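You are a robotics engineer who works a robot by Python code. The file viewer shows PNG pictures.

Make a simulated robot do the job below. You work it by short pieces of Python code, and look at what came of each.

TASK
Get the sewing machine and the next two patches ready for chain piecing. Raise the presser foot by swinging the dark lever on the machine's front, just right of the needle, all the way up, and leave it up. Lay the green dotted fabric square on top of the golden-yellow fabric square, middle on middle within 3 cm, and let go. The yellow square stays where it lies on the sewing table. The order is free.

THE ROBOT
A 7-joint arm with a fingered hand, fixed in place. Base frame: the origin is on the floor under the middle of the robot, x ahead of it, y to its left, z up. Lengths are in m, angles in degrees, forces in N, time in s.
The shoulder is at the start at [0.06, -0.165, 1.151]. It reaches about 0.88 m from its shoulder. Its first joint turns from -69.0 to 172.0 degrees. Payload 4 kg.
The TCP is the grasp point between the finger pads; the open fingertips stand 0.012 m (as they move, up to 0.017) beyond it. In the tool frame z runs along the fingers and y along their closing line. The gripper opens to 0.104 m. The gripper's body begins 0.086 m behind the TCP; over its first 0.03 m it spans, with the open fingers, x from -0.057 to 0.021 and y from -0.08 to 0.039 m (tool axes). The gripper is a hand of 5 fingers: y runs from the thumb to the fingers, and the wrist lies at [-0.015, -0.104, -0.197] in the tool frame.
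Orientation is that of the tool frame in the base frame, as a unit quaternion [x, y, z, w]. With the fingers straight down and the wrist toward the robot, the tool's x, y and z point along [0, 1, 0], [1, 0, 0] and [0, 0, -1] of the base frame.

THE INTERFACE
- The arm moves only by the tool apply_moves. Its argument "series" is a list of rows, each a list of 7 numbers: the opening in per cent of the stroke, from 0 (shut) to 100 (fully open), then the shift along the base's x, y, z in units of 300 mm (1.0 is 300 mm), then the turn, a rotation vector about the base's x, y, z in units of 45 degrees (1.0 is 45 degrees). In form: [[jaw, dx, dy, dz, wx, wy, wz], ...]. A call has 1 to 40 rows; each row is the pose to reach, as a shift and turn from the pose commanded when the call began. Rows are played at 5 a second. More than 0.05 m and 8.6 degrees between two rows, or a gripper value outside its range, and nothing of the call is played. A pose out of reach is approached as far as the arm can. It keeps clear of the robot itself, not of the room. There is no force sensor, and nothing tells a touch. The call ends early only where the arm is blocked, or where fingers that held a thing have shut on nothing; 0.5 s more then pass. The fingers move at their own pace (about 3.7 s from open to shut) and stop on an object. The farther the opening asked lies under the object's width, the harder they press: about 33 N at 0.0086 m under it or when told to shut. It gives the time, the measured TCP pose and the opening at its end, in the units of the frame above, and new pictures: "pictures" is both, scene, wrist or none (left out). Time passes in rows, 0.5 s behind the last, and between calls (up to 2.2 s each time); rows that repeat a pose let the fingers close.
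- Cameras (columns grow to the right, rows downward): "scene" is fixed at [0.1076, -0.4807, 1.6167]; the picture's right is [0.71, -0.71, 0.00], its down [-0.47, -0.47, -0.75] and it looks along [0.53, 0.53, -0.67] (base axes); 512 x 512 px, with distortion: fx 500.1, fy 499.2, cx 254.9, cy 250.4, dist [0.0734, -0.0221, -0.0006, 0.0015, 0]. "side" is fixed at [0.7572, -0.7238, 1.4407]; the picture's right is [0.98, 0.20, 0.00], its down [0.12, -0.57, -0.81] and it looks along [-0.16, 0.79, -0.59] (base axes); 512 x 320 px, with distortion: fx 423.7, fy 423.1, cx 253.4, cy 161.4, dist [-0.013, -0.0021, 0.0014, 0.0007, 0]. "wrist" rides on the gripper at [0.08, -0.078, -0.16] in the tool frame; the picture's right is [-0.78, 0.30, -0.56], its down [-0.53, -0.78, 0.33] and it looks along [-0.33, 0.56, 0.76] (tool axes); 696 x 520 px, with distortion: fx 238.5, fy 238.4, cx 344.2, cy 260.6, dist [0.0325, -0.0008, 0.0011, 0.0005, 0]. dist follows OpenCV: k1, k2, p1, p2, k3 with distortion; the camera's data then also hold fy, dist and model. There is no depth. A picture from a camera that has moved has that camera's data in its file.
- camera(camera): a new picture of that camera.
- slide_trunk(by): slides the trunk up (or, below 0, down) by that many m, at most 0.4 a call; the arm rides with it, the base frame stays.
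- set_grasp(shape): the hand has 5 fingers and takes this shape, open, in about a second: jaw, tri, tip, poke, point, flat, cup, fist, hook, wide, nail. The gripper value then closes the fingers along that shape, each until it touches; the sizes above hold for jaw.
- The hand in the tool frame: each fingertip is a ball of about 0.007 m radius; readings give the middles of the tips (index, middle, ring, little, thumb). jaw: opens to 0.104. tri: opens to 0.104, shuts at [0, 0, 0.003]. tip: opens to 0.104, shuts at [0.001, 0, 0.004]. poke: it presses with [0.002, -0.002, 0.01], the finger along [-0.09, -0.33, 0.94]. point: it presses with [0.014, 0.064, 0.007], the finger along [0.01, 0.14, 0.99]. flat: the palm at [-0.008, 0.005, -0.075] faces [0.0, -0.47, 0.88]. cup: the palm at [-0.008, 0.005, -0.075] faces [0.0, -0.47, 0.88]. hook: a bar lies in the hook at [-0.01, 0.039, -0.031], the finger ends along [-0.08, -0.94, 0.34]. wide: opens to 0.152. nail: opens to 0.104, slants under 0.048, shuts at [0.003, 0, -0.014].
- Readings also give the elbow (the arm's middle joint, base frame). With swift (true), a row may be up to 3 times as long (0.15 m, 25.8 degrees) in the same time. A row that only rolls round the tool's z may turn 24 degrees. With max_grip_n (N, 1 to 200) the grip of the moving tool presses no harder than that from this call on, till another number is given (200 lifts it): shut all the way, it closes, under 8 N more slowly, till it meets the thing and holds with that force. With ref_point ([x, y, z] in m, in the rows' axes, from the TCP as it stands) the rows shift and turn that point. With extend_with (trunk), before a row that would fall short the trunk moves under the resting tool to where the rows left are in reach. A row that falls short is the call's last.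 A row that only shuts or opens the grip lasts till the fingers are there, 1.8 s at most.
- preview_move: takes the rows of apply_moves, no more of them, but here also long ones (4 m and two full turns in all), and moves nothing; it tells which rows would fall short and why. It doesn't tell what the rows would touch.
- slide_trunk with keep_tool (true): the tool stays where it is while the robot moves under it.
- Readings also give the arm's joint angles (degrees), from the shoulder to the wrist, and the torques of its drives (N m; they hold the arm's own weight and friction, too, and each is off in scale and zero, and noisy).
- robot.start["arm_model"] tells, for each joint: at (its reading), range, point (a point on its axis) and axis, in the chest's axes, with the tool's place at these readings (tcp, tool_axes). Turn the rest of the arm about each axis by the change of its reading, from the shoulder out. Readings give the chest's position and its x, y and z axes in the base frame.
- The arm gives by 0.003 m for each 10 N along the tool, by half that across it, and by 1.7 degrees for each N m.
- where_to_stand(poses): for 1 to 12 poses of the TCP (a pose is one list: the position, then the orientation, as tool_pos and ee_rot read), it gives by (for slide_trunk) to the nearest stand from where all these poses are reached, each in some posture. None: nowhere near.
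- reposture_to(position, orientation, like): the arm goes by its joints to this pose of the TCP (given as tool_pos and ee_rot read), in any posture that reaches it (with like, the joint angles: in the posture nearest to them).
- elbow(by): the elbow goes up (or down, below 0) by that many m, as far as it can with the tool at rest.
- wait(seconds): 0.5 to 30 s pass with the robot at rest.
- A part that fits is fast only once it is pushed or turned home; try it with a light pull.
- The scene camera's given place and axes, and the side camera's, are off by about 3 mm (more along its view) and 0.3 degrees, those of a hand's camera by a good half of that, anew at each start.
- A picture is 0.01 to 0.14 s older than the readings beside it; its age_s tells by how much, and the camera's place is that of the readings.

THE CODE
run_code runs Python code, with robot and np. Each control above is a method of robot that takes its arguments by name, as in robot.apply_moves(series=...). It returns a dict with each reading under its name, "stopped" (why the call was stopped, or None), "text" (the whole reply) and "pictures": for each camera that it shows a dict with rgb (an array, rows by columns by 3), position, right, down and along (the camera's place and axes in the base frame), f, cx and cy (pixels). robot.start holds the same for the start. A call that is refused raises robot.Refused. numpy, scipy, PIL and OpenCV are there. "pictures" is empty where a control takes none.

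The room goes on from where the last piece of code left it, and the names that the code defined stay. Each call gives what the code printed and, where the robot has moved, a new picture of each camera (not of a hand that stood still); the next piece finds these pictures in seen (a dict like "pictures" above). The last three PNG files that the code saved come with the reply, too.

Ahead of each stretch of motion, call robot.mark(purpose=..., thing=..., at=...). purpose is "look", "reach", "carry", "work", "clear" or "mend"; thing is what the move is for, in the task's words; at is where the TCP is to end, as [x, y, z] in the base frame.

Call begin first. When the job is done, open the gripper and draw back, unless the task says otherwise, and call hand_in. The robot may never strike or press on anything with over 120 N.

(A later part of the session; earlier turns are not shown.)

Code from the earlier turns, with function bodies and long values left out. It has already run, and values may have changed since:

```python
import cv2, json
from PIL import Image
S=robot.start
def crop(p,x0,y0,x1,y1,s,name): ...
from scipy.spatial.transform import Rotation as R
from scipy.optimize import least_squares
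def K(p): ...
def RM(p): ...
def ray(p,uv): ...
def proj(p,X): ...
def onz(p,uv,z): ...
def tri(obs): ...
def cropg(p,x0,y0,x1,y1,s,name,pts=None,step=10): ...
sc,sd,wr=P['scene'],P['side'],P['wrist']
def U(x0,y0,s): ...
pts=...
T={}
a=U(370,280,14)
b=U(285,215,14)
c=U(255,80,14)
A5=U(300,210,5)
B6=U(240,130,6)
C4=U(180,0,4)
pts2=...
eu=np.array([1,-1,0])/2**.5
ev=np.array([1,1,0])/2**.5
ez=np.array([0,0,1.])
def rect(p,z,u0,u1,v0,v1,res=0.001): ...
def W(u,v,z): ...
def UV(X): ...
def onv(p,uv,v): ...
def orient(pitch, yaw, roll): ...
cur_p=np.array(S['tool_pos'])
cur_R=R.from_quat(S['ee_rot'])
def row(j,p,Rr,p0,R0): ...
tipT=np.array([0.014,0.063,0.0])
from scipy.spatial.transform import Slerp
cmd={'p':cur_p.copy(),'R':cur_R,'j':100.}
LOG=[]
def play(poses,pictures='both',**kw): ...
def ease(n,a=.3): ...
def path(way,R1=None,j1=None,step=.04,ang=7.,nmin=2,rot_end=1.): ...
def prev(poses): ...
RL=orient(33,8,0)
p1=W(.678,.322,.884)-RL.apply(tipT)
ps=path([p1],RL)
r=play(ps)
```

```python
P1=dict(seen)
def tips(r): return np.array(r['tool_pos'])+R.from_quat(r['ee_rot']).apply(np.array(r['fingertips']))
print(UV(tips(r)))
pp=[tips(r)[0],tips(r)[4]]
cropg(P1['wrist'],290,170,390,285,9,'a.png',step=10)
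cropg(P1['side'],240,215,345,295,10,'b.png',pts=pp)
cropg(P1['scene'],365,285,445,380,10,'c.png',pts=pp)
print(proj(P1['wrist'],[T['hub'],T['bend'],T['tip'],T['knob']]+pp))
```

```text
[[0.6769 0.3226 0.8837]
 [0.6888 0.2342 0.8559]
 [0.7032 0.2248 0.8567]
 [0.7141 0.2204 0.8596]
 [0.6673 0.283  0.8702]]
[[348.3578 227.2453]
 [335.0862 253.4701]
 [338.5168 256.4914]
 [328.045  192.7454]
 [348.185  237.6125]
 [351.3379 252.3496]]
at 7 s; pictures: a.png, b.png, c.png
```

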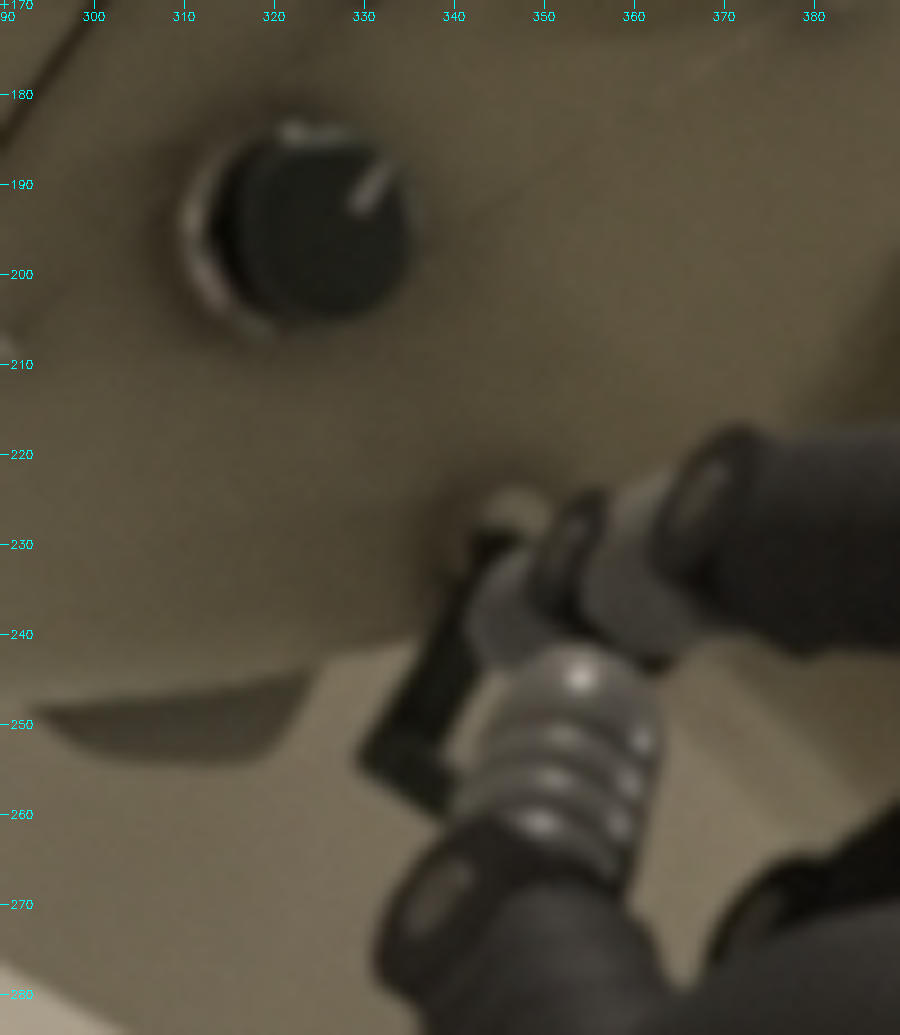

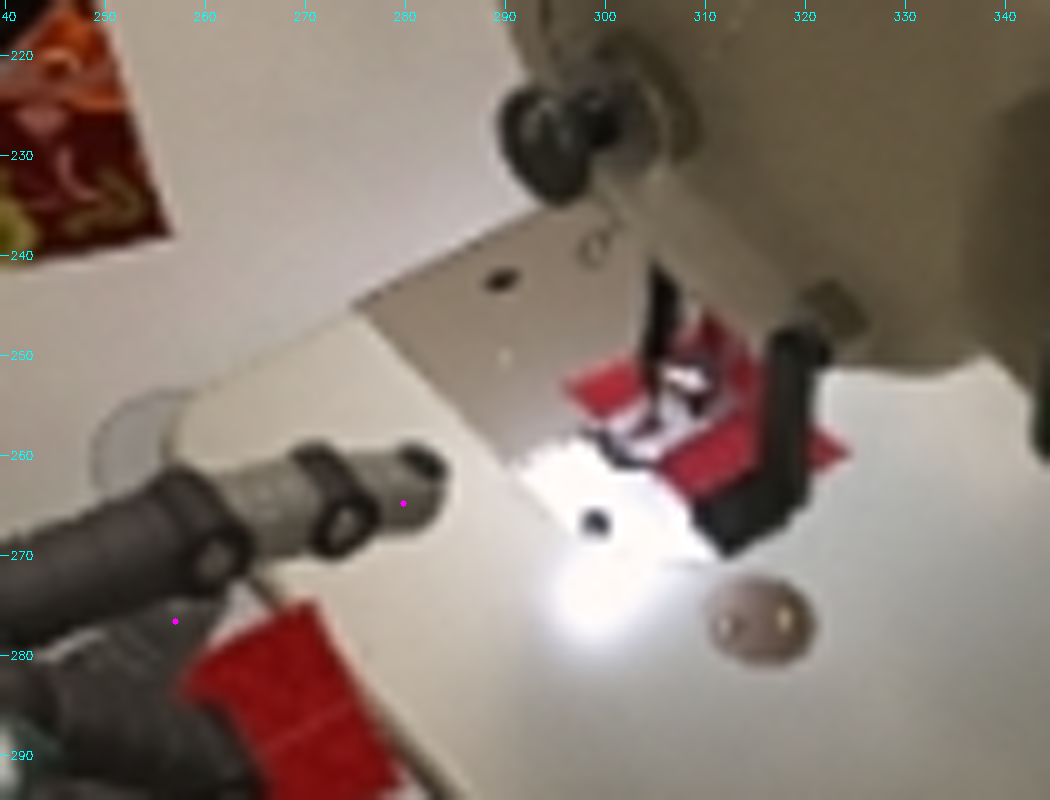

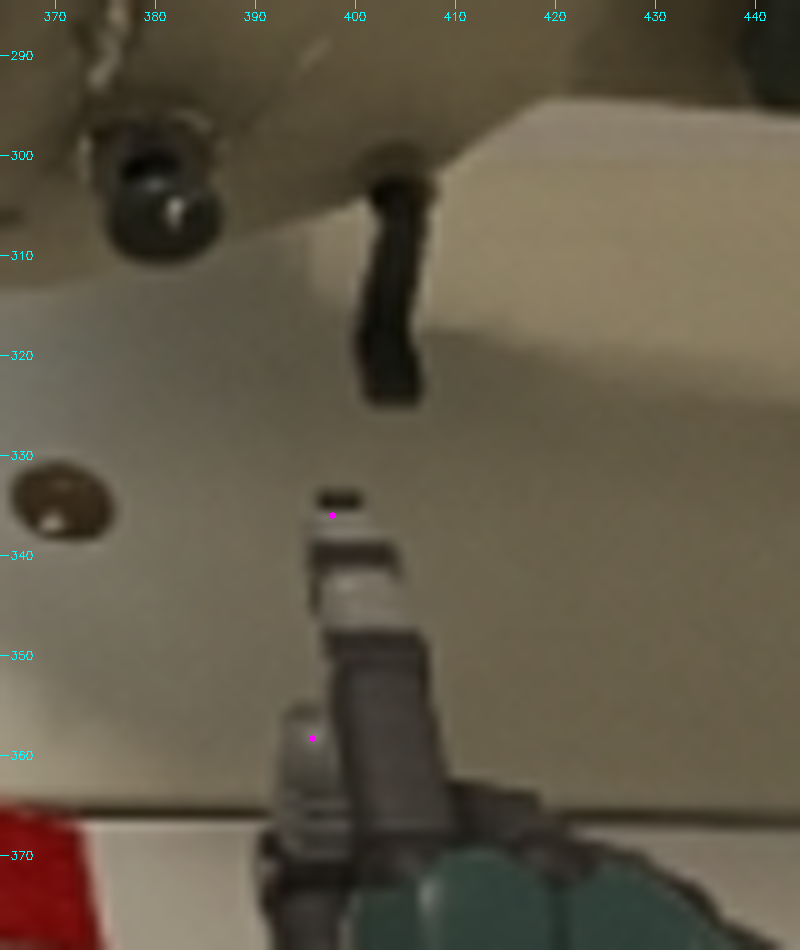

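```python
def enh(p,x0,y0,x1,y1,s,hi=130,g=.7):
    im=p['rgb'][y0:y1,x0:x1].astype(np.float32)
    im=cv2.resize(im,None,fx=s,fy=s,interpolation=cv2.INTER_LANCZOS4)
    return (np.clip(im/hi,0,1)**g*255).astype(np.uint8)
def avg(cam,n=6):
    ps=[robot.camera(camera=cam)['pictures'][cam] for i in range(n)]
    q=dict(ps[0]);q['rgb']=np.mean([p['rgb'].astype(np.float32) for p in ps],0);return q
Aw,Asd,Asc=avg('wrist'),avg('side'),avg('scene')
Image.fromarray(enh(Aw,322,214,366,266,20)).save('a.png')
Image.fromarray(enh(Asd,302,236,334,274,26)).save('b.png')
Image.fromarray(enh(Asc,390,293,420,329,26)).save('c.png')
```

```text
at 7 s; pictures: a.png, b.png, c.png
```

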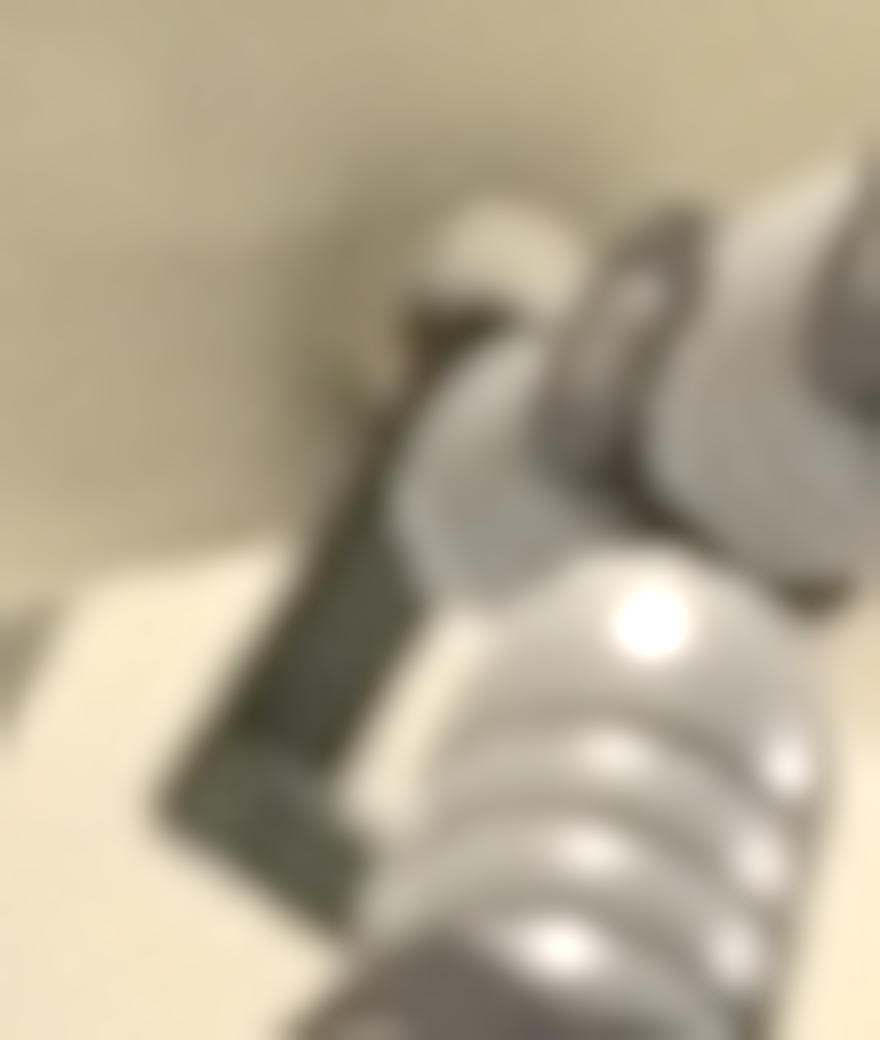

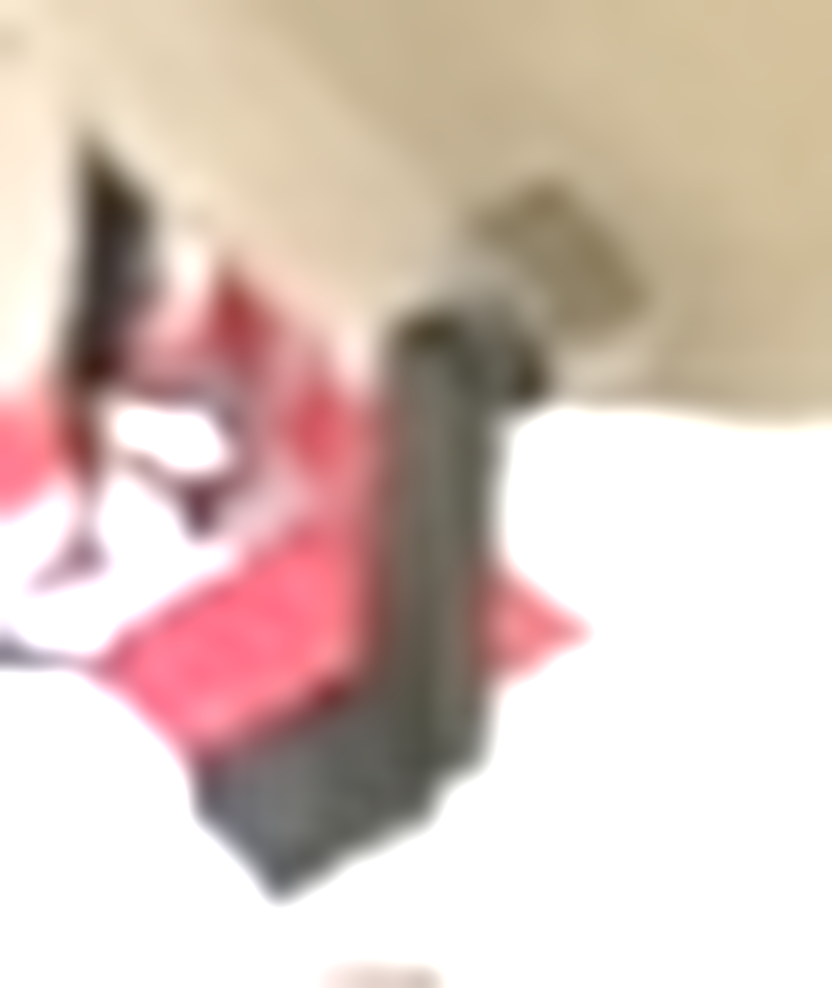

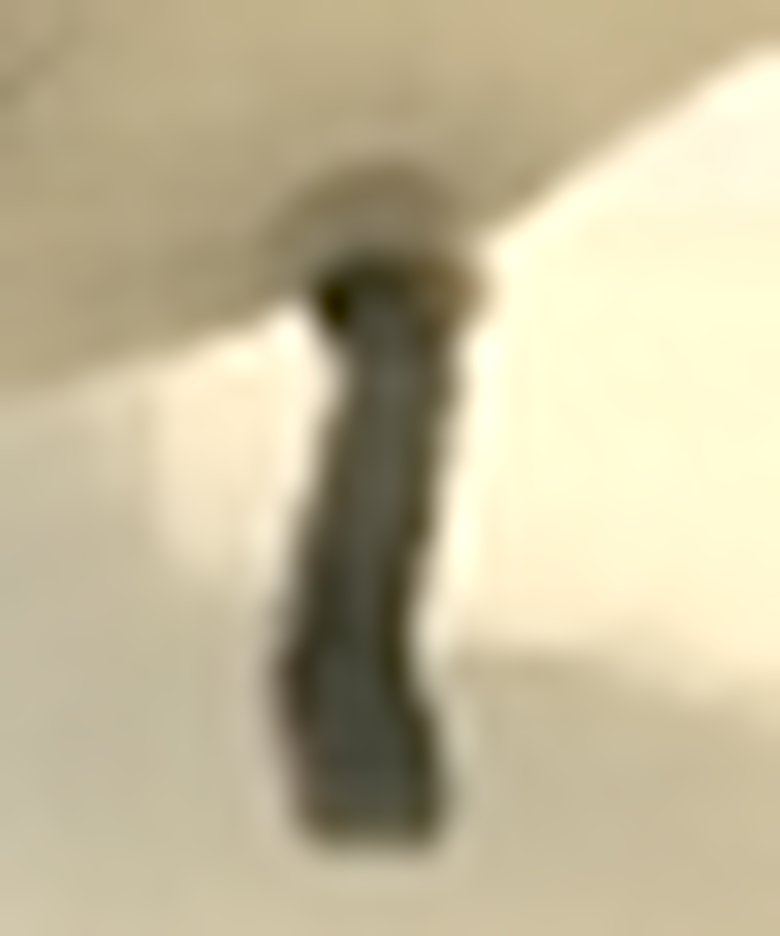

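```python
w1=P1['wrist']
cropg(w1,110,220,300,360,6,'a.png')
cropg(w1,0,130,190,260,6,'b.png')
```

```text
at 7 s; pictures: a.png, b.png
```

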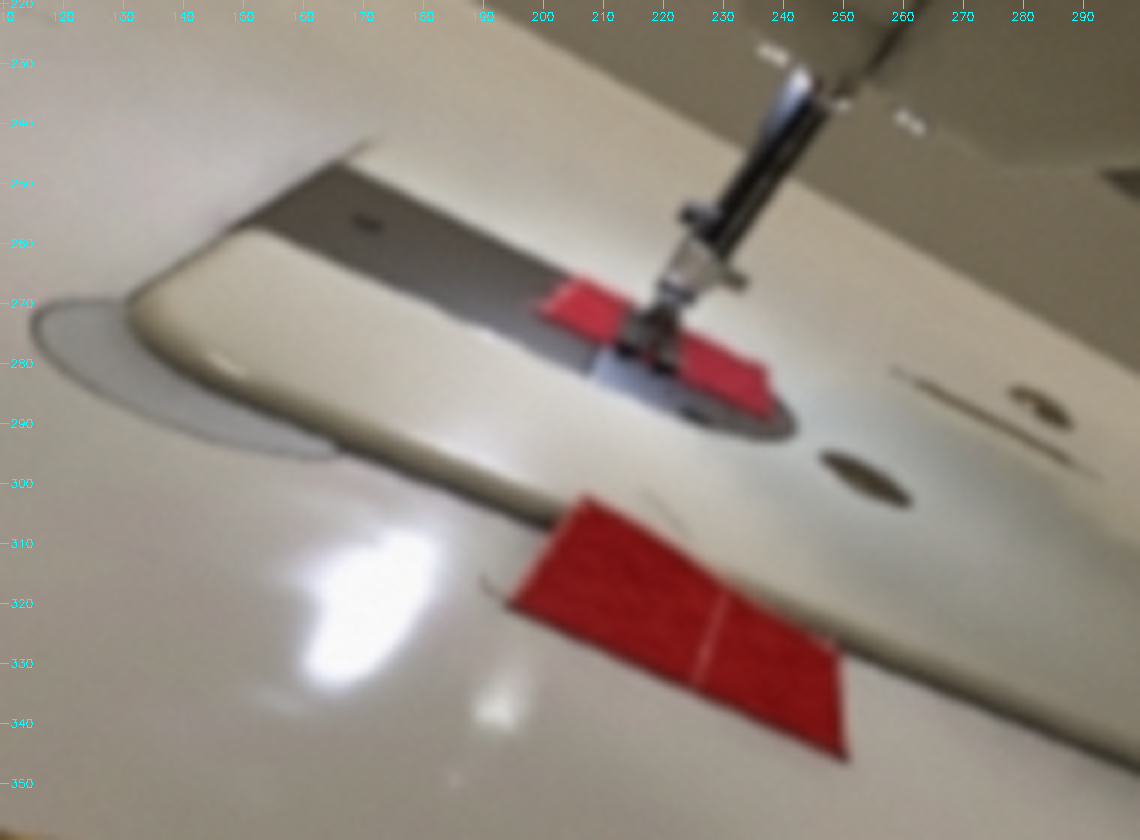

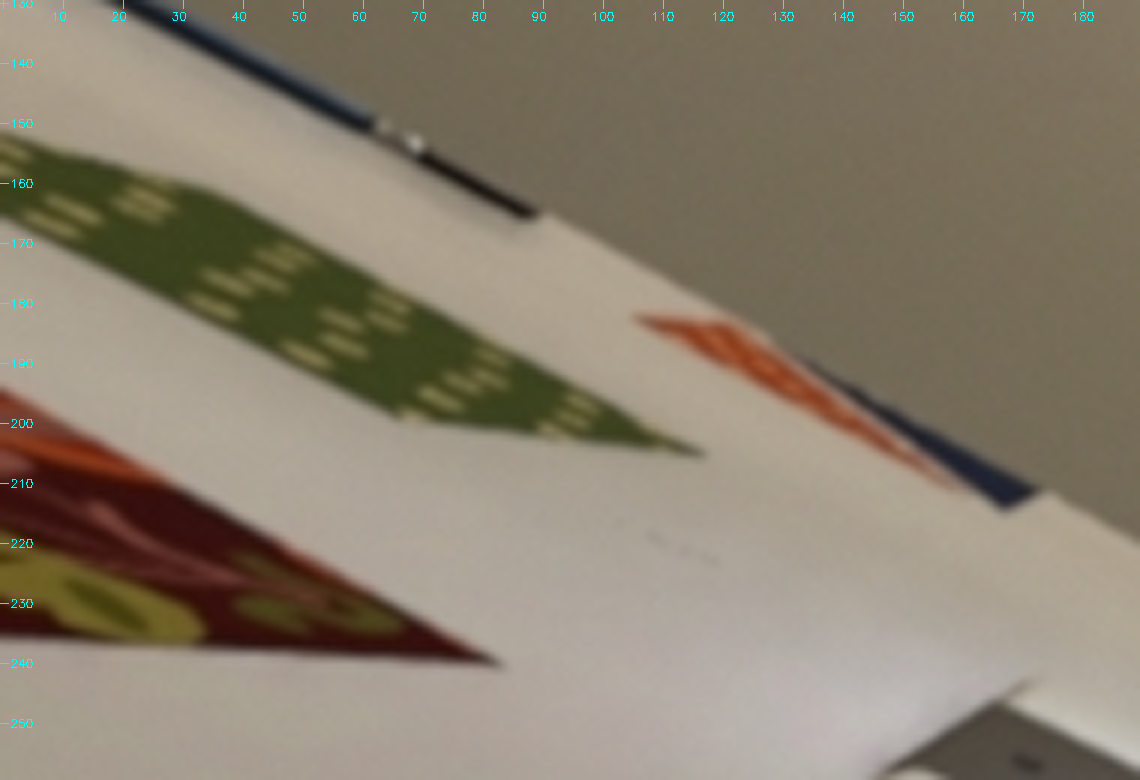

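```python
a=U(110,220,6);b=U(0,130,6)
OB={k:list(v) for k,v in {**pts,**pts2}.items()}
OB.pop('guide');OB.pop('bend')
OB['screw'].append((w1,a(866,479)));OB['hole'].append((w1,a(694,416)));OB['hole2'].append((w1,a(368,222)))
OB['red1'].append((w1,a(583,492)));OB['red2'].append((w1,a(851,764)));OB['red3'].append((w1,a(505,604)))
OB['g2'].append((w1,b(716,457)));OB['g3'].append((w1,b(402,421)));OB['g1'].append((w1,b(205,186)));OB['k2'].append((w1,b(509,666)))
OB['knob'].append((w1,np.array([325.6,195.3])))
e1=U(322,214,20);e2=U(302,236,26);e3=U(390,293,26)
OB['hub']=[(w1,e1(490,305)),(sd,e2(462,345)),(sc,e3(395,295))]
OB['tip']=[(w1,e1(290,850)),(sd,e2(243,830)),(sc,e3(372,825))]
names=list(OB)
def cid(p): return 0 if p['f']==500.1 else 1 if p['f']==423.7 else 2
def corr(p,c=None):
    c=CC if c is None else c
    d=c[cid(p)];M=RM(p);M2=M@R.from_rotvec(d[3:]).as_matrix()
    q=dict(p);q['position']=p['position']+M@d[:3];q['right'],q['down'],q['along']=M2.T;return q
anch=[(sd,tips(r)[0],np.array([280.0,263.7])),(sc,tips(r)[0],np.array([398.4,336.6])),(w1,tips(r)[0],np.array([347.5,238.3]))]
sig=np.array([[.003,.003,.005]+[np.radians(.3)]*3]*2+[[.0018,.0018,.003]+[np.radians(.18)]*3])
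def BA():
    global CC,T2
    names=list(OB)
    def f(x):
        c=x[:18].reshape(3,6);X=x[18:].reshape(-1,3);o=[(c/sig).ravel()]
        for k,Xk in zip(names,X):
            for p,uv in OB[k]: o.append((proj(corr(p,c),Xk)[0]-uv)/.5)
        for p,Xk,uv in anch: o.append((proj(corr(p,c),Xk)[0]-uv)/.7)
        return np.concatenate(o)
    x0=np.r_[np.zeros(18),np.concatenate([tri(OB[k])[0] for k in names])]
    s=least_squares(f,x0,loss='soft_l1',x_scale=.003)
    CC=s.x[:18].reshape(3,6);T2=dict(zip(names,s.x[18:].reshape(-1,3)))
    print(CC/sig,np.sqrt(np.mean(s.fun**2)),s.fun[-6:])
    for k in names: print(k,T2[k],UV(T2[k]))
BA()
```

```text
[[-0.0142 -0.1711  0.8438  0.0739 -0.0525 -0.9887]
 [-0.1072 -0.4957 -0.0423 -1.0936 -0.1182 -0.5369]
 [ 0.3824 -0.2027 -1.4005 -0.5904 -0.467  -0.6096]] 0.4486678159606409 [-0.0291 -0.7423 -0.342   1.5601  0.3925 -0.4462]
y1 [0.556  0.2767 0.7597] [0.1975 0.5888 0.7597]
y2 [0.6302 0.2276 0.7599] [0.2847 0.6066 0.7599]
y3 [0.5817 0.154  0.7585] [0.3024 0.5202 0.7585]
y4 [0.5073 0.2029 0.7585] [0.2152 0.5021 0.7585]
g1 [0.6791 0.1391 0.7592] [0.3818 0.5785 0.7592]
g2 [0.7344 0.0683 0.7594] [0.471  0.5676 0.7594]
g3 [0.6631 0.0157 0.7588] [0.4578 0.48   0.7588]
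g4 [0.6097 0.0873 0.759 ] [0.3693 0.4928 0.759 ]
k1 [ 0.6    -0.0083  0.7587] [0.4301 0.4184 0.7587]
k2 [ 0.636  -0.0872  0.7595] [0.5114 0.3881 0.7595]
k3 [ 0.5577 -0.1229  0.7589] [0.4813 0.3074 0.7589]
k4 [ 0.5215 -0.0452  0.7592] [0.4007 0.3367 0.7592]
hub [ 0.7689 -0.2199  0.9011] [0.6992 0.3882 0.9011]
tip [ 0.758  -0.233   0.8652] [0.7008 0.3712 0.8652]
knob [ 0.7221 -0.197   0.9131] [0.6499 0.3713 0.9131]
screw [ 0.7703 -0.1679  0.763 ] [0.6635 0.426  0.763 ]
hole [ 0.7353 -0.1502  0.7636] [0.6261 0.4138 0.7636]
hole2 [ 0.7078 -0.0885  0.7633] [0.563  0.4379 0.7633]
green [ 0.8127 -0.282   0.9562] [0.7741 0.3753 0.9562]
white [ 0.841  -0.3106  0.9565] [0.8143 0.3751 0.9565]
orange [ 0.8684 -0.3385  0.9565] [0.8534 0.3747 0.9565]
pin [ 0.8775 -0.2545  1.0156] [0.8005 0.4406 1.0156]
red1 [ 0.6816 -0.1814  0.7647] [0.6103 0.3537 0.7647]
red2 [ 0.6842 -0.2408  0.7602] [0.654  0.3136 0.7602]
red3 [ 0.6564 -0.2011  0.7601] [0.6063 0.3219 0.7601]
at 7 s; pictures: none, as the robot has not moved
```

```python
tipT=np.array([0.0143,0.0635,-0.0005])
hub=UV(T2['hub'])
def lev(th,rho=.033,d=.013,v=.3825):
    t=np.radians(th)
    return W(hub[0]+rho*np.sin(t)-d*np.cos(t),v,hub[2]-rho*np.cos(t)-d*np.sin(t))
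off=RL.apply(tipT)+np.array([-.0002,.001,-.0008])
p2=W(.680,.3825,.869)-off
robot.mark(purpose='reach',thing='dark presser foot lever',at=p2.tolist())
r=play(path([W(.679,.35,.870)-off,p2],step=.02),pictures='none')
robot.mark(purpose='work',thing='dark presser foot lever',at=(lev(16)-off).tolist())
r=play([(100,lev(t)-off,RL) for t in (0,8,16)])
def show():
    ps={c:robot.camera(camera=c)['pictures'][c] for c in('wrist','side','scene')}
    cropg(ps['wrist'],140,150,420,340,4,'a.png',step=20)
    cropg(ps['side'],270,215,375,295,10,'b.png')
    cropg(ps['scene'],335,275,455,355,9,'c.png')
    return ps
P2=show();print(UV(tips(r)[0]))
```

```text
t: 8.2
tool_pos: [0.7323, -0.2425, 0.8155]
ee_rot: [0.393, 0.787, 0.426, 0.211]
finger_gap: 0.0
shape: point
fingertips: [[0.0143, 0.0633, -0.0005], [-0.0098, -0.0069, -0.0572], [-0.0254, -0.0102, -0.0637], [-0.0368, -0.0093, -0.0677], [0.0183, 0.0298, -0.027]]
joint angles: [37.2, 27.2, -14.8, 41.9, 136.1, -50.2, -108.5]
joint torques: [23.74, 5.24, 2.01, 6.35, 0.54, -0.59, 0.05]
elbow: [0.2609, -0.3159, 0.9207]
joints allow a turn about the tool's z of: [70.0, -20.0]
trunk travel left (down, up): [-0.646, 0.264]
chest position: [0.0042, -0.0027, 1.151]
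chest axes: [[1.0, 0.0, -0.0028], [0.0, 1.0, 0.0029], [0.0028, -0.0029, 1.0]]
stopped None err [-0.0005  0.0008 -0.0008] [-0.0107  0.2734  0.0128]
t: 9.3
tool_pos: [0.7437, -0.2517, 0.8132]
ee_rot: [0.392, 0.787, 0.426, 0.213]
finger_gap: 0.0
shape: point
fingertips: [[0.0151, 0.0626, -0.0007], [-0.0098, -0.0069, -0.0572], [-0.0254, -0.0102, -0.0637], [-0.0368, -0.0093, -0.0677], [0.0183, 0.0298, -0.027]]
joint angles: [42.0, 25.9, -14.6, 32.6, 135.9, -54.7, -111.6]
joint torques: [25.47, 5.94, 1.98, 5.87, 0.74, -0.17, 0.04]
elbow: [0.2798, -0.3097, 0.935]
joints allow a turn about the tool's z of: [70.0, -10.0]
trunk travel left (down, up): [-0.646, 0.264]
chest position: [0.0034, -0.0022, 1.1512]
chest axes: [[1.0, 0.0001, -0.0027], [-0.0001, 1.0, 0.0028], [0.0027, -0.0028, 1.0]]
stopped None err [-0.0003  0.0028  0.0001] [-0.125   0.0442  0.005 ]
[0.6935 0.3833 0.866 ]
at 10 s; pictures: scene, wrist, side, a.png, b.png, c.png
```

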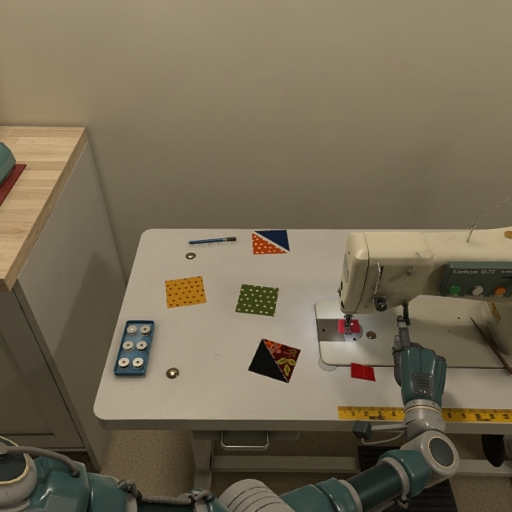

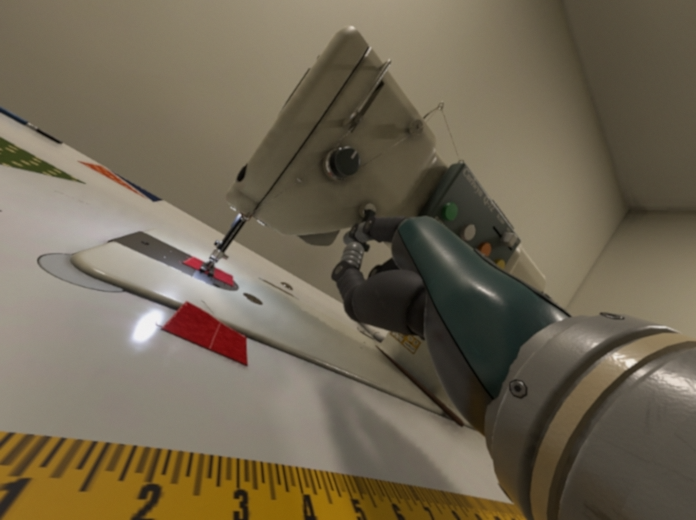

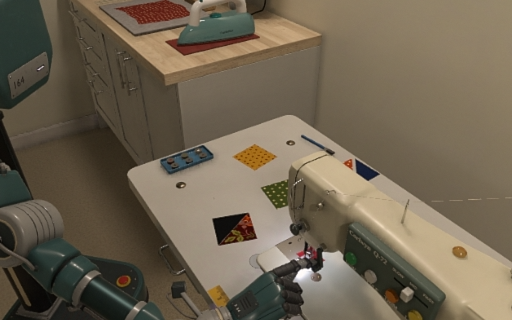

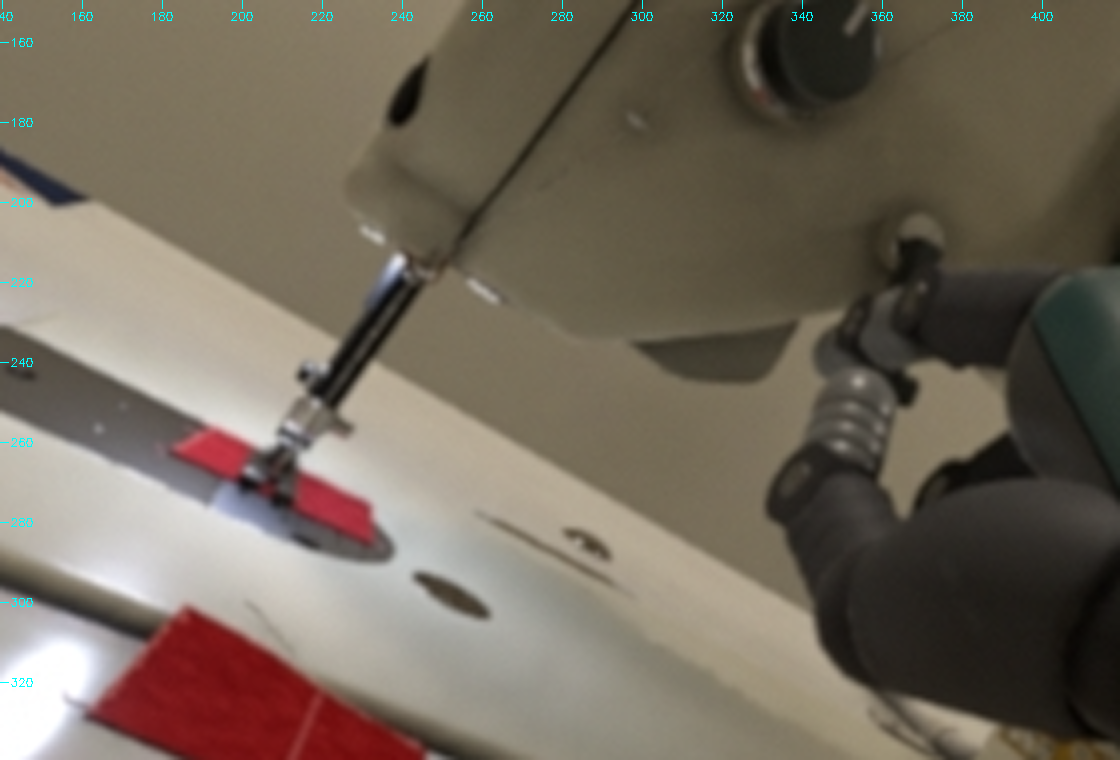

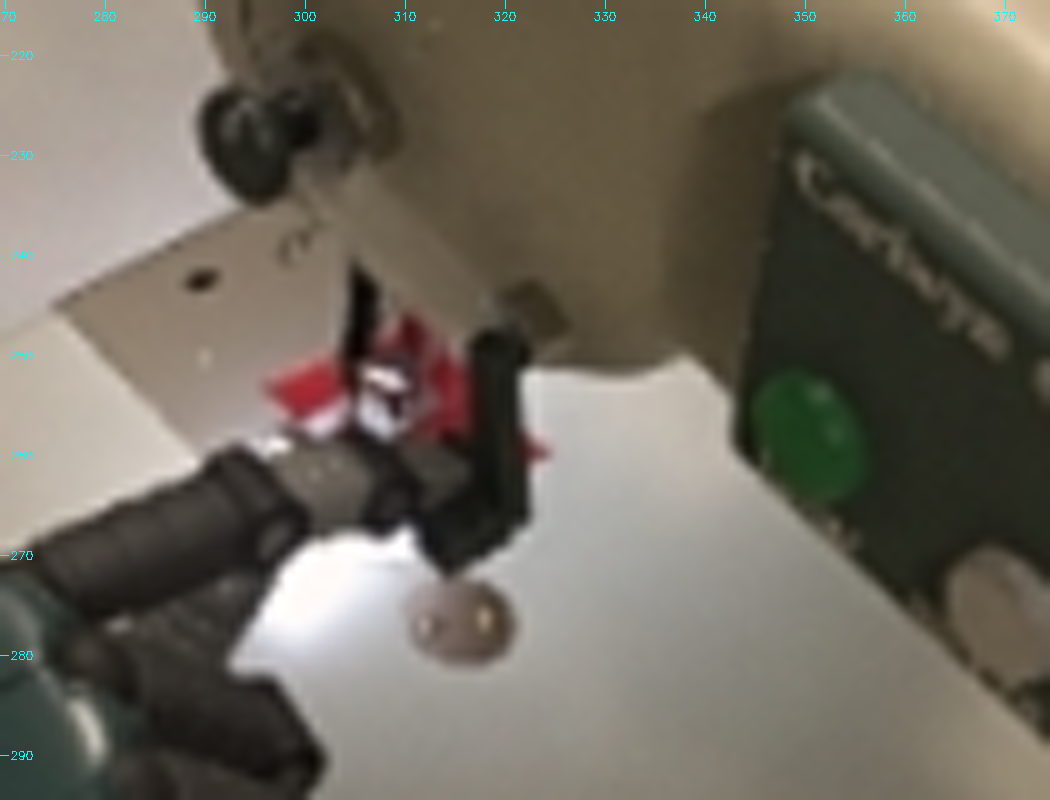

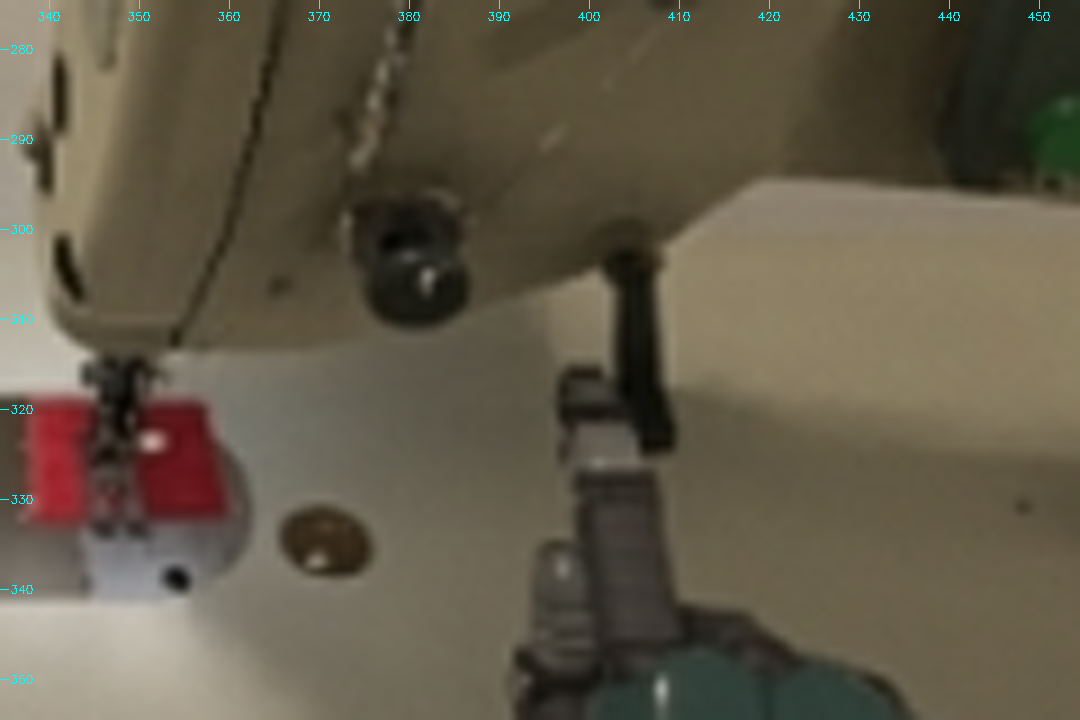

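```python
def Rth(th): 
    k=np.clip((th-16)/64,0,1); return orient(33-5*k,8+12*k,0)
bias=np.array([-.0002,.001,-.0008])
def levpose(th,**kw):
    Rr=Rth(th); return (100,lev(th,**kw)-Rr.apply(tipT)-bias,Rr)
prev([levpose(t) for t in range(24,121,8)])
ps=[levpose(t,rho=.032) for t in (23,31,39,47,55)]
robot.mark(purpose='work',thing='dark presser foot lever',at=ps[-1][1].tolist())
r=play(ps,pictures='none');P3=show();print(UV(tips(r)[0]),UV(lev(55,rho=.032)))
```

```text
every row is in reach
fingertips at the last pose, as now bent (base frame): [[0.79, -0.249, 0.907], [0.725, -0.306, 0.872], [0.725, -0.322, 0.872], [0.727, -0.334, 0.874], [0.753, -0.262, 0.89]]
t: 11.8
tool_pos: [0.7581, -0.2647, 0.8171]
ee_rot: [0.438, 0.748, 0.433, 0.25]
finger_gap: 0.0958
shape: point
fingertips: [[0.0147, 0.0618, 0.0008], [-0.0098, -0.0069, -0.0572], [-0.0254, -0.0102, -0.0637], [-0.0368, -0.0093, -0.0677], [0.0183, 0.0298, -0.027]]
joint angles: [39.9, 23.9, -9.6, 34.9, 138.0, -48.6, -115.6]
joint torques: [24.15, 4.61, 1.48, 6.77, 0.54, -0.72, 0.05]
elbow: [0.2766, -0.3021, 0.9271]
joints allow a turn about the tool's z of: [70.0, -10.0]
trunk travel left (down, up): [-0.646, 0.264]
chest position: [0.0036, -0.0024, 1.1512]
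chest axes: [[1.0, 0.0, -0.0029], [0.0, 1.0, 0.0029], [0.0029, -0.0029, 1.0]]
stopped None err [-0.0001  0.0014 -0.0005] [ 0.2182  0.2308 -0.2153]
[0.7178 0.3832 0.8703] [0.7179 0.3825 0.8721]
at 12 s; pictures: scene, wrist, side, a.png, b.png, c.png
```

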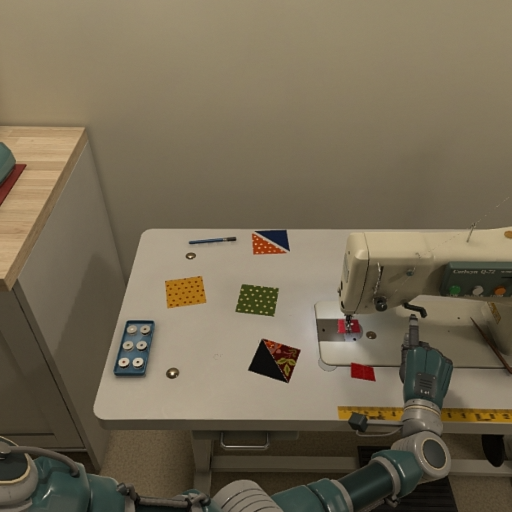

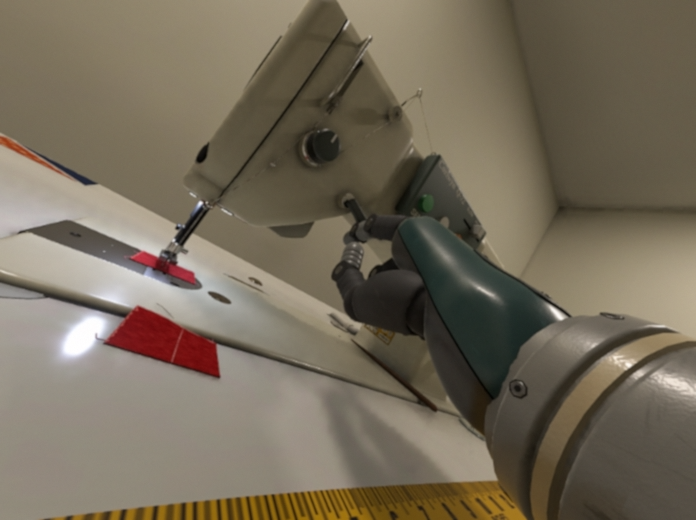

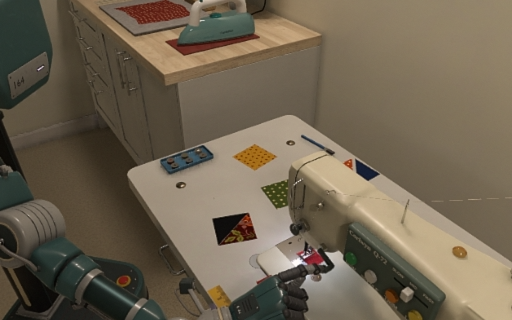

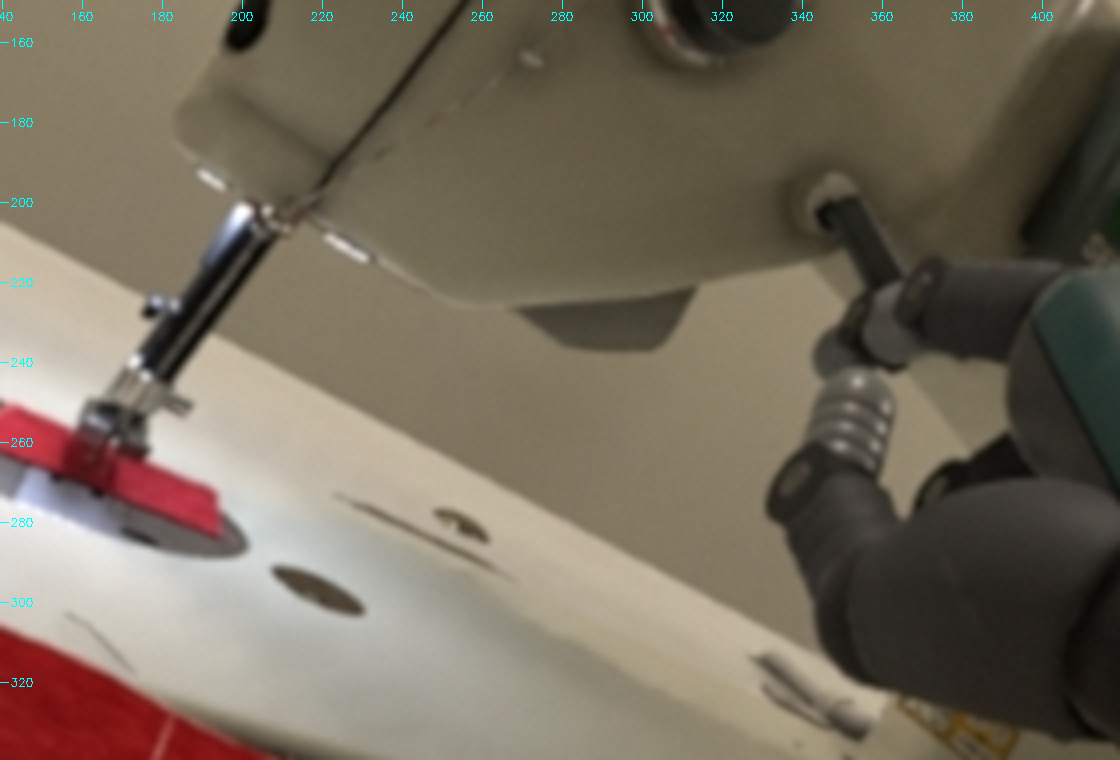

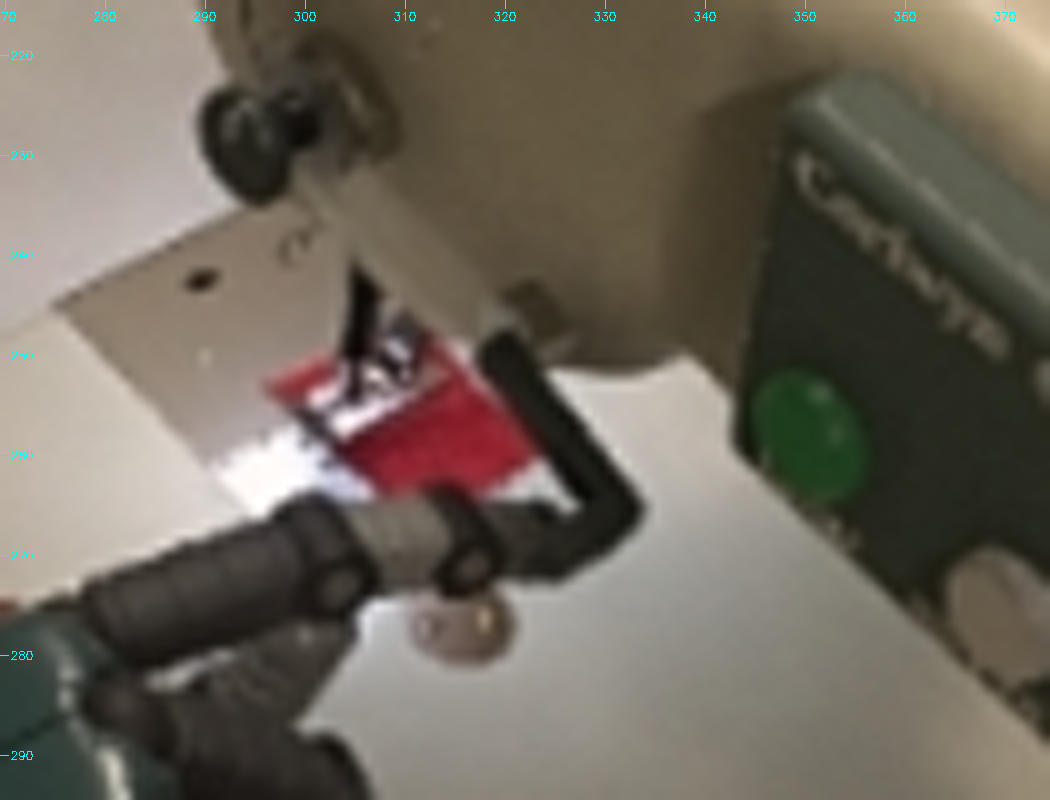

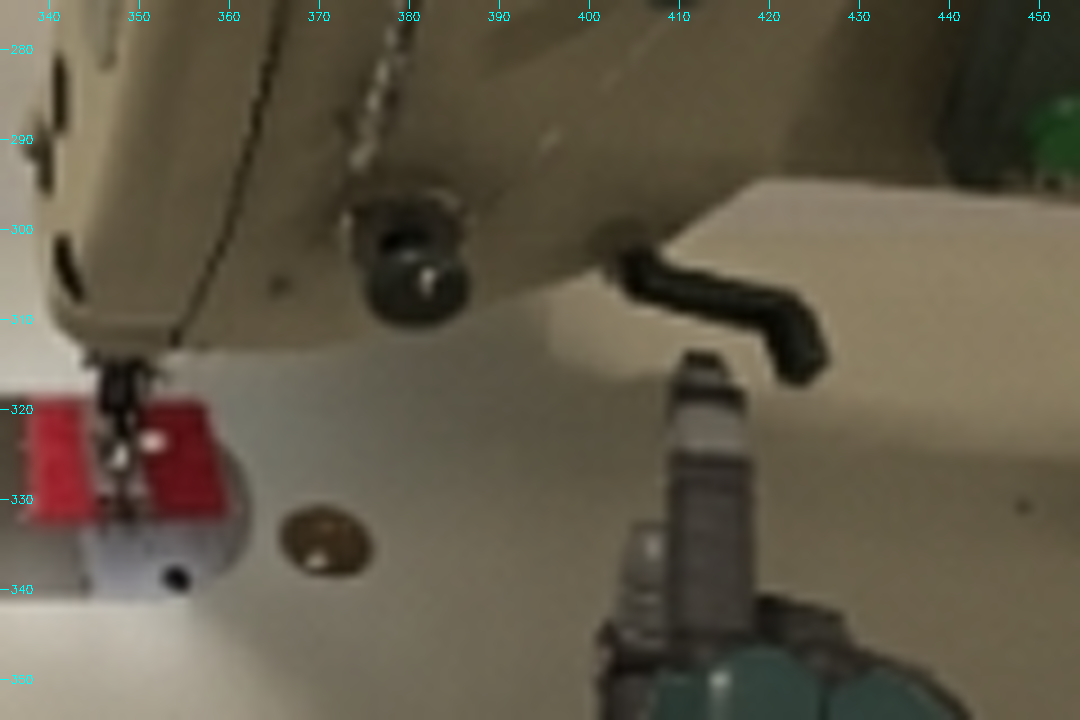

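```python
b=U(270,215,10);c=U(335,275,9)
X,e=tri([(corr(P3['side']),b(545,562)),(corr(P3['scene']),c(803,366))]);print(UV(X),e)
d=UV(X)-hub;print(np.degrees(np.arctan2(d[0],-d[2])),np.hypot(d[0],d[2]))
X,e=tri([(corr(P3['side']),b(612,508)),(corr(P3['scene']),c(785,312))]);print(UV(X),e)
d=UV(X)-hub;print(np.degrees(np.arctan2(d[0],-d[2])),np.hypot(d[0],d[2]))
a=U(140,150,4)
A_=UV(onv(corr(P3['wrist']),a(838,205),.385));B_=UV(onv(corr(P3['wrist']),a(880,275),.385));d=B_-A_;print(A_,B_,np.degrees(np.arctan2(d[0],-d[2])))
```

```text
[0.7333 0.3702 0.8907] [ 0.219  -0.3312  0.0801  0.4454]
73.00500676630827 0.0356841003384014
[0.7325 0.3846 0.8928] [-0.0328  0.0501 -0.0116 -0.0675]
76.02533586245539 0.034323172676221814
[0.6991 0.385  0.8988] [0.719  0.385  0.8935] 74.92713362710812
at 12 s; pictures: none, as the robot has not moved
```

```python
ps=[levpose(t,rho=.032) for t in (64,73,80,84)]
robot.mark(purpose='work',thing='dark presser foot lever',at=ps[-1][1].tolist())
r=play(ps,pictures='none');P4=show();print(UV(tips(r)[0]),UV(lev(84,rho=.032)))
```

```text
t: 13.1
tool_pos: [0.7648, -0.268, 0.8281]
ee_rot: [0.459, 0.726, 0.432, 0.276]
finger_gap: 0.0
shape: point
fingertips: [[0.0145, 0.0591, 0.0019], [-0.0098, -0.0069, -0.0572], [-0.0254, -0.0102, -0.0637], [-0.0368, -0.0093, -0.0677], [0.0183, 0.0298, -0.027]]
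joint angles: [37.7, 22.7, -6.6, 39.3, 138.6, -43.8, -117.7]
joint torques: [29.33, 5.78, 2.55, 7.96, 1.09, -0.21, 0.19]
elbow: [0.2672, -0.2897, 0.9128]
joints allow a turn about the tool's z of: [80.0, -20.0]
trunk travel left (down, up): [-0.646, 0.264]
chest position: [0.0035, -0.002, 1.1512]
chest axes: [[1.0, 0.0002, -0.0028], [-0.0002, 1.0, 0.0027], [0.0028, -0.0027, 1.0]]
stopped None err [-0.0012  0.0038 -0.0012] [-0.3607  0.2059  0.2518]
[0.7265 0.3842 0.8792] [0.7296 0.3825 0.8848]
at 13 s; pictures: scene, wrist, side, a.png, b.png, c.png
```

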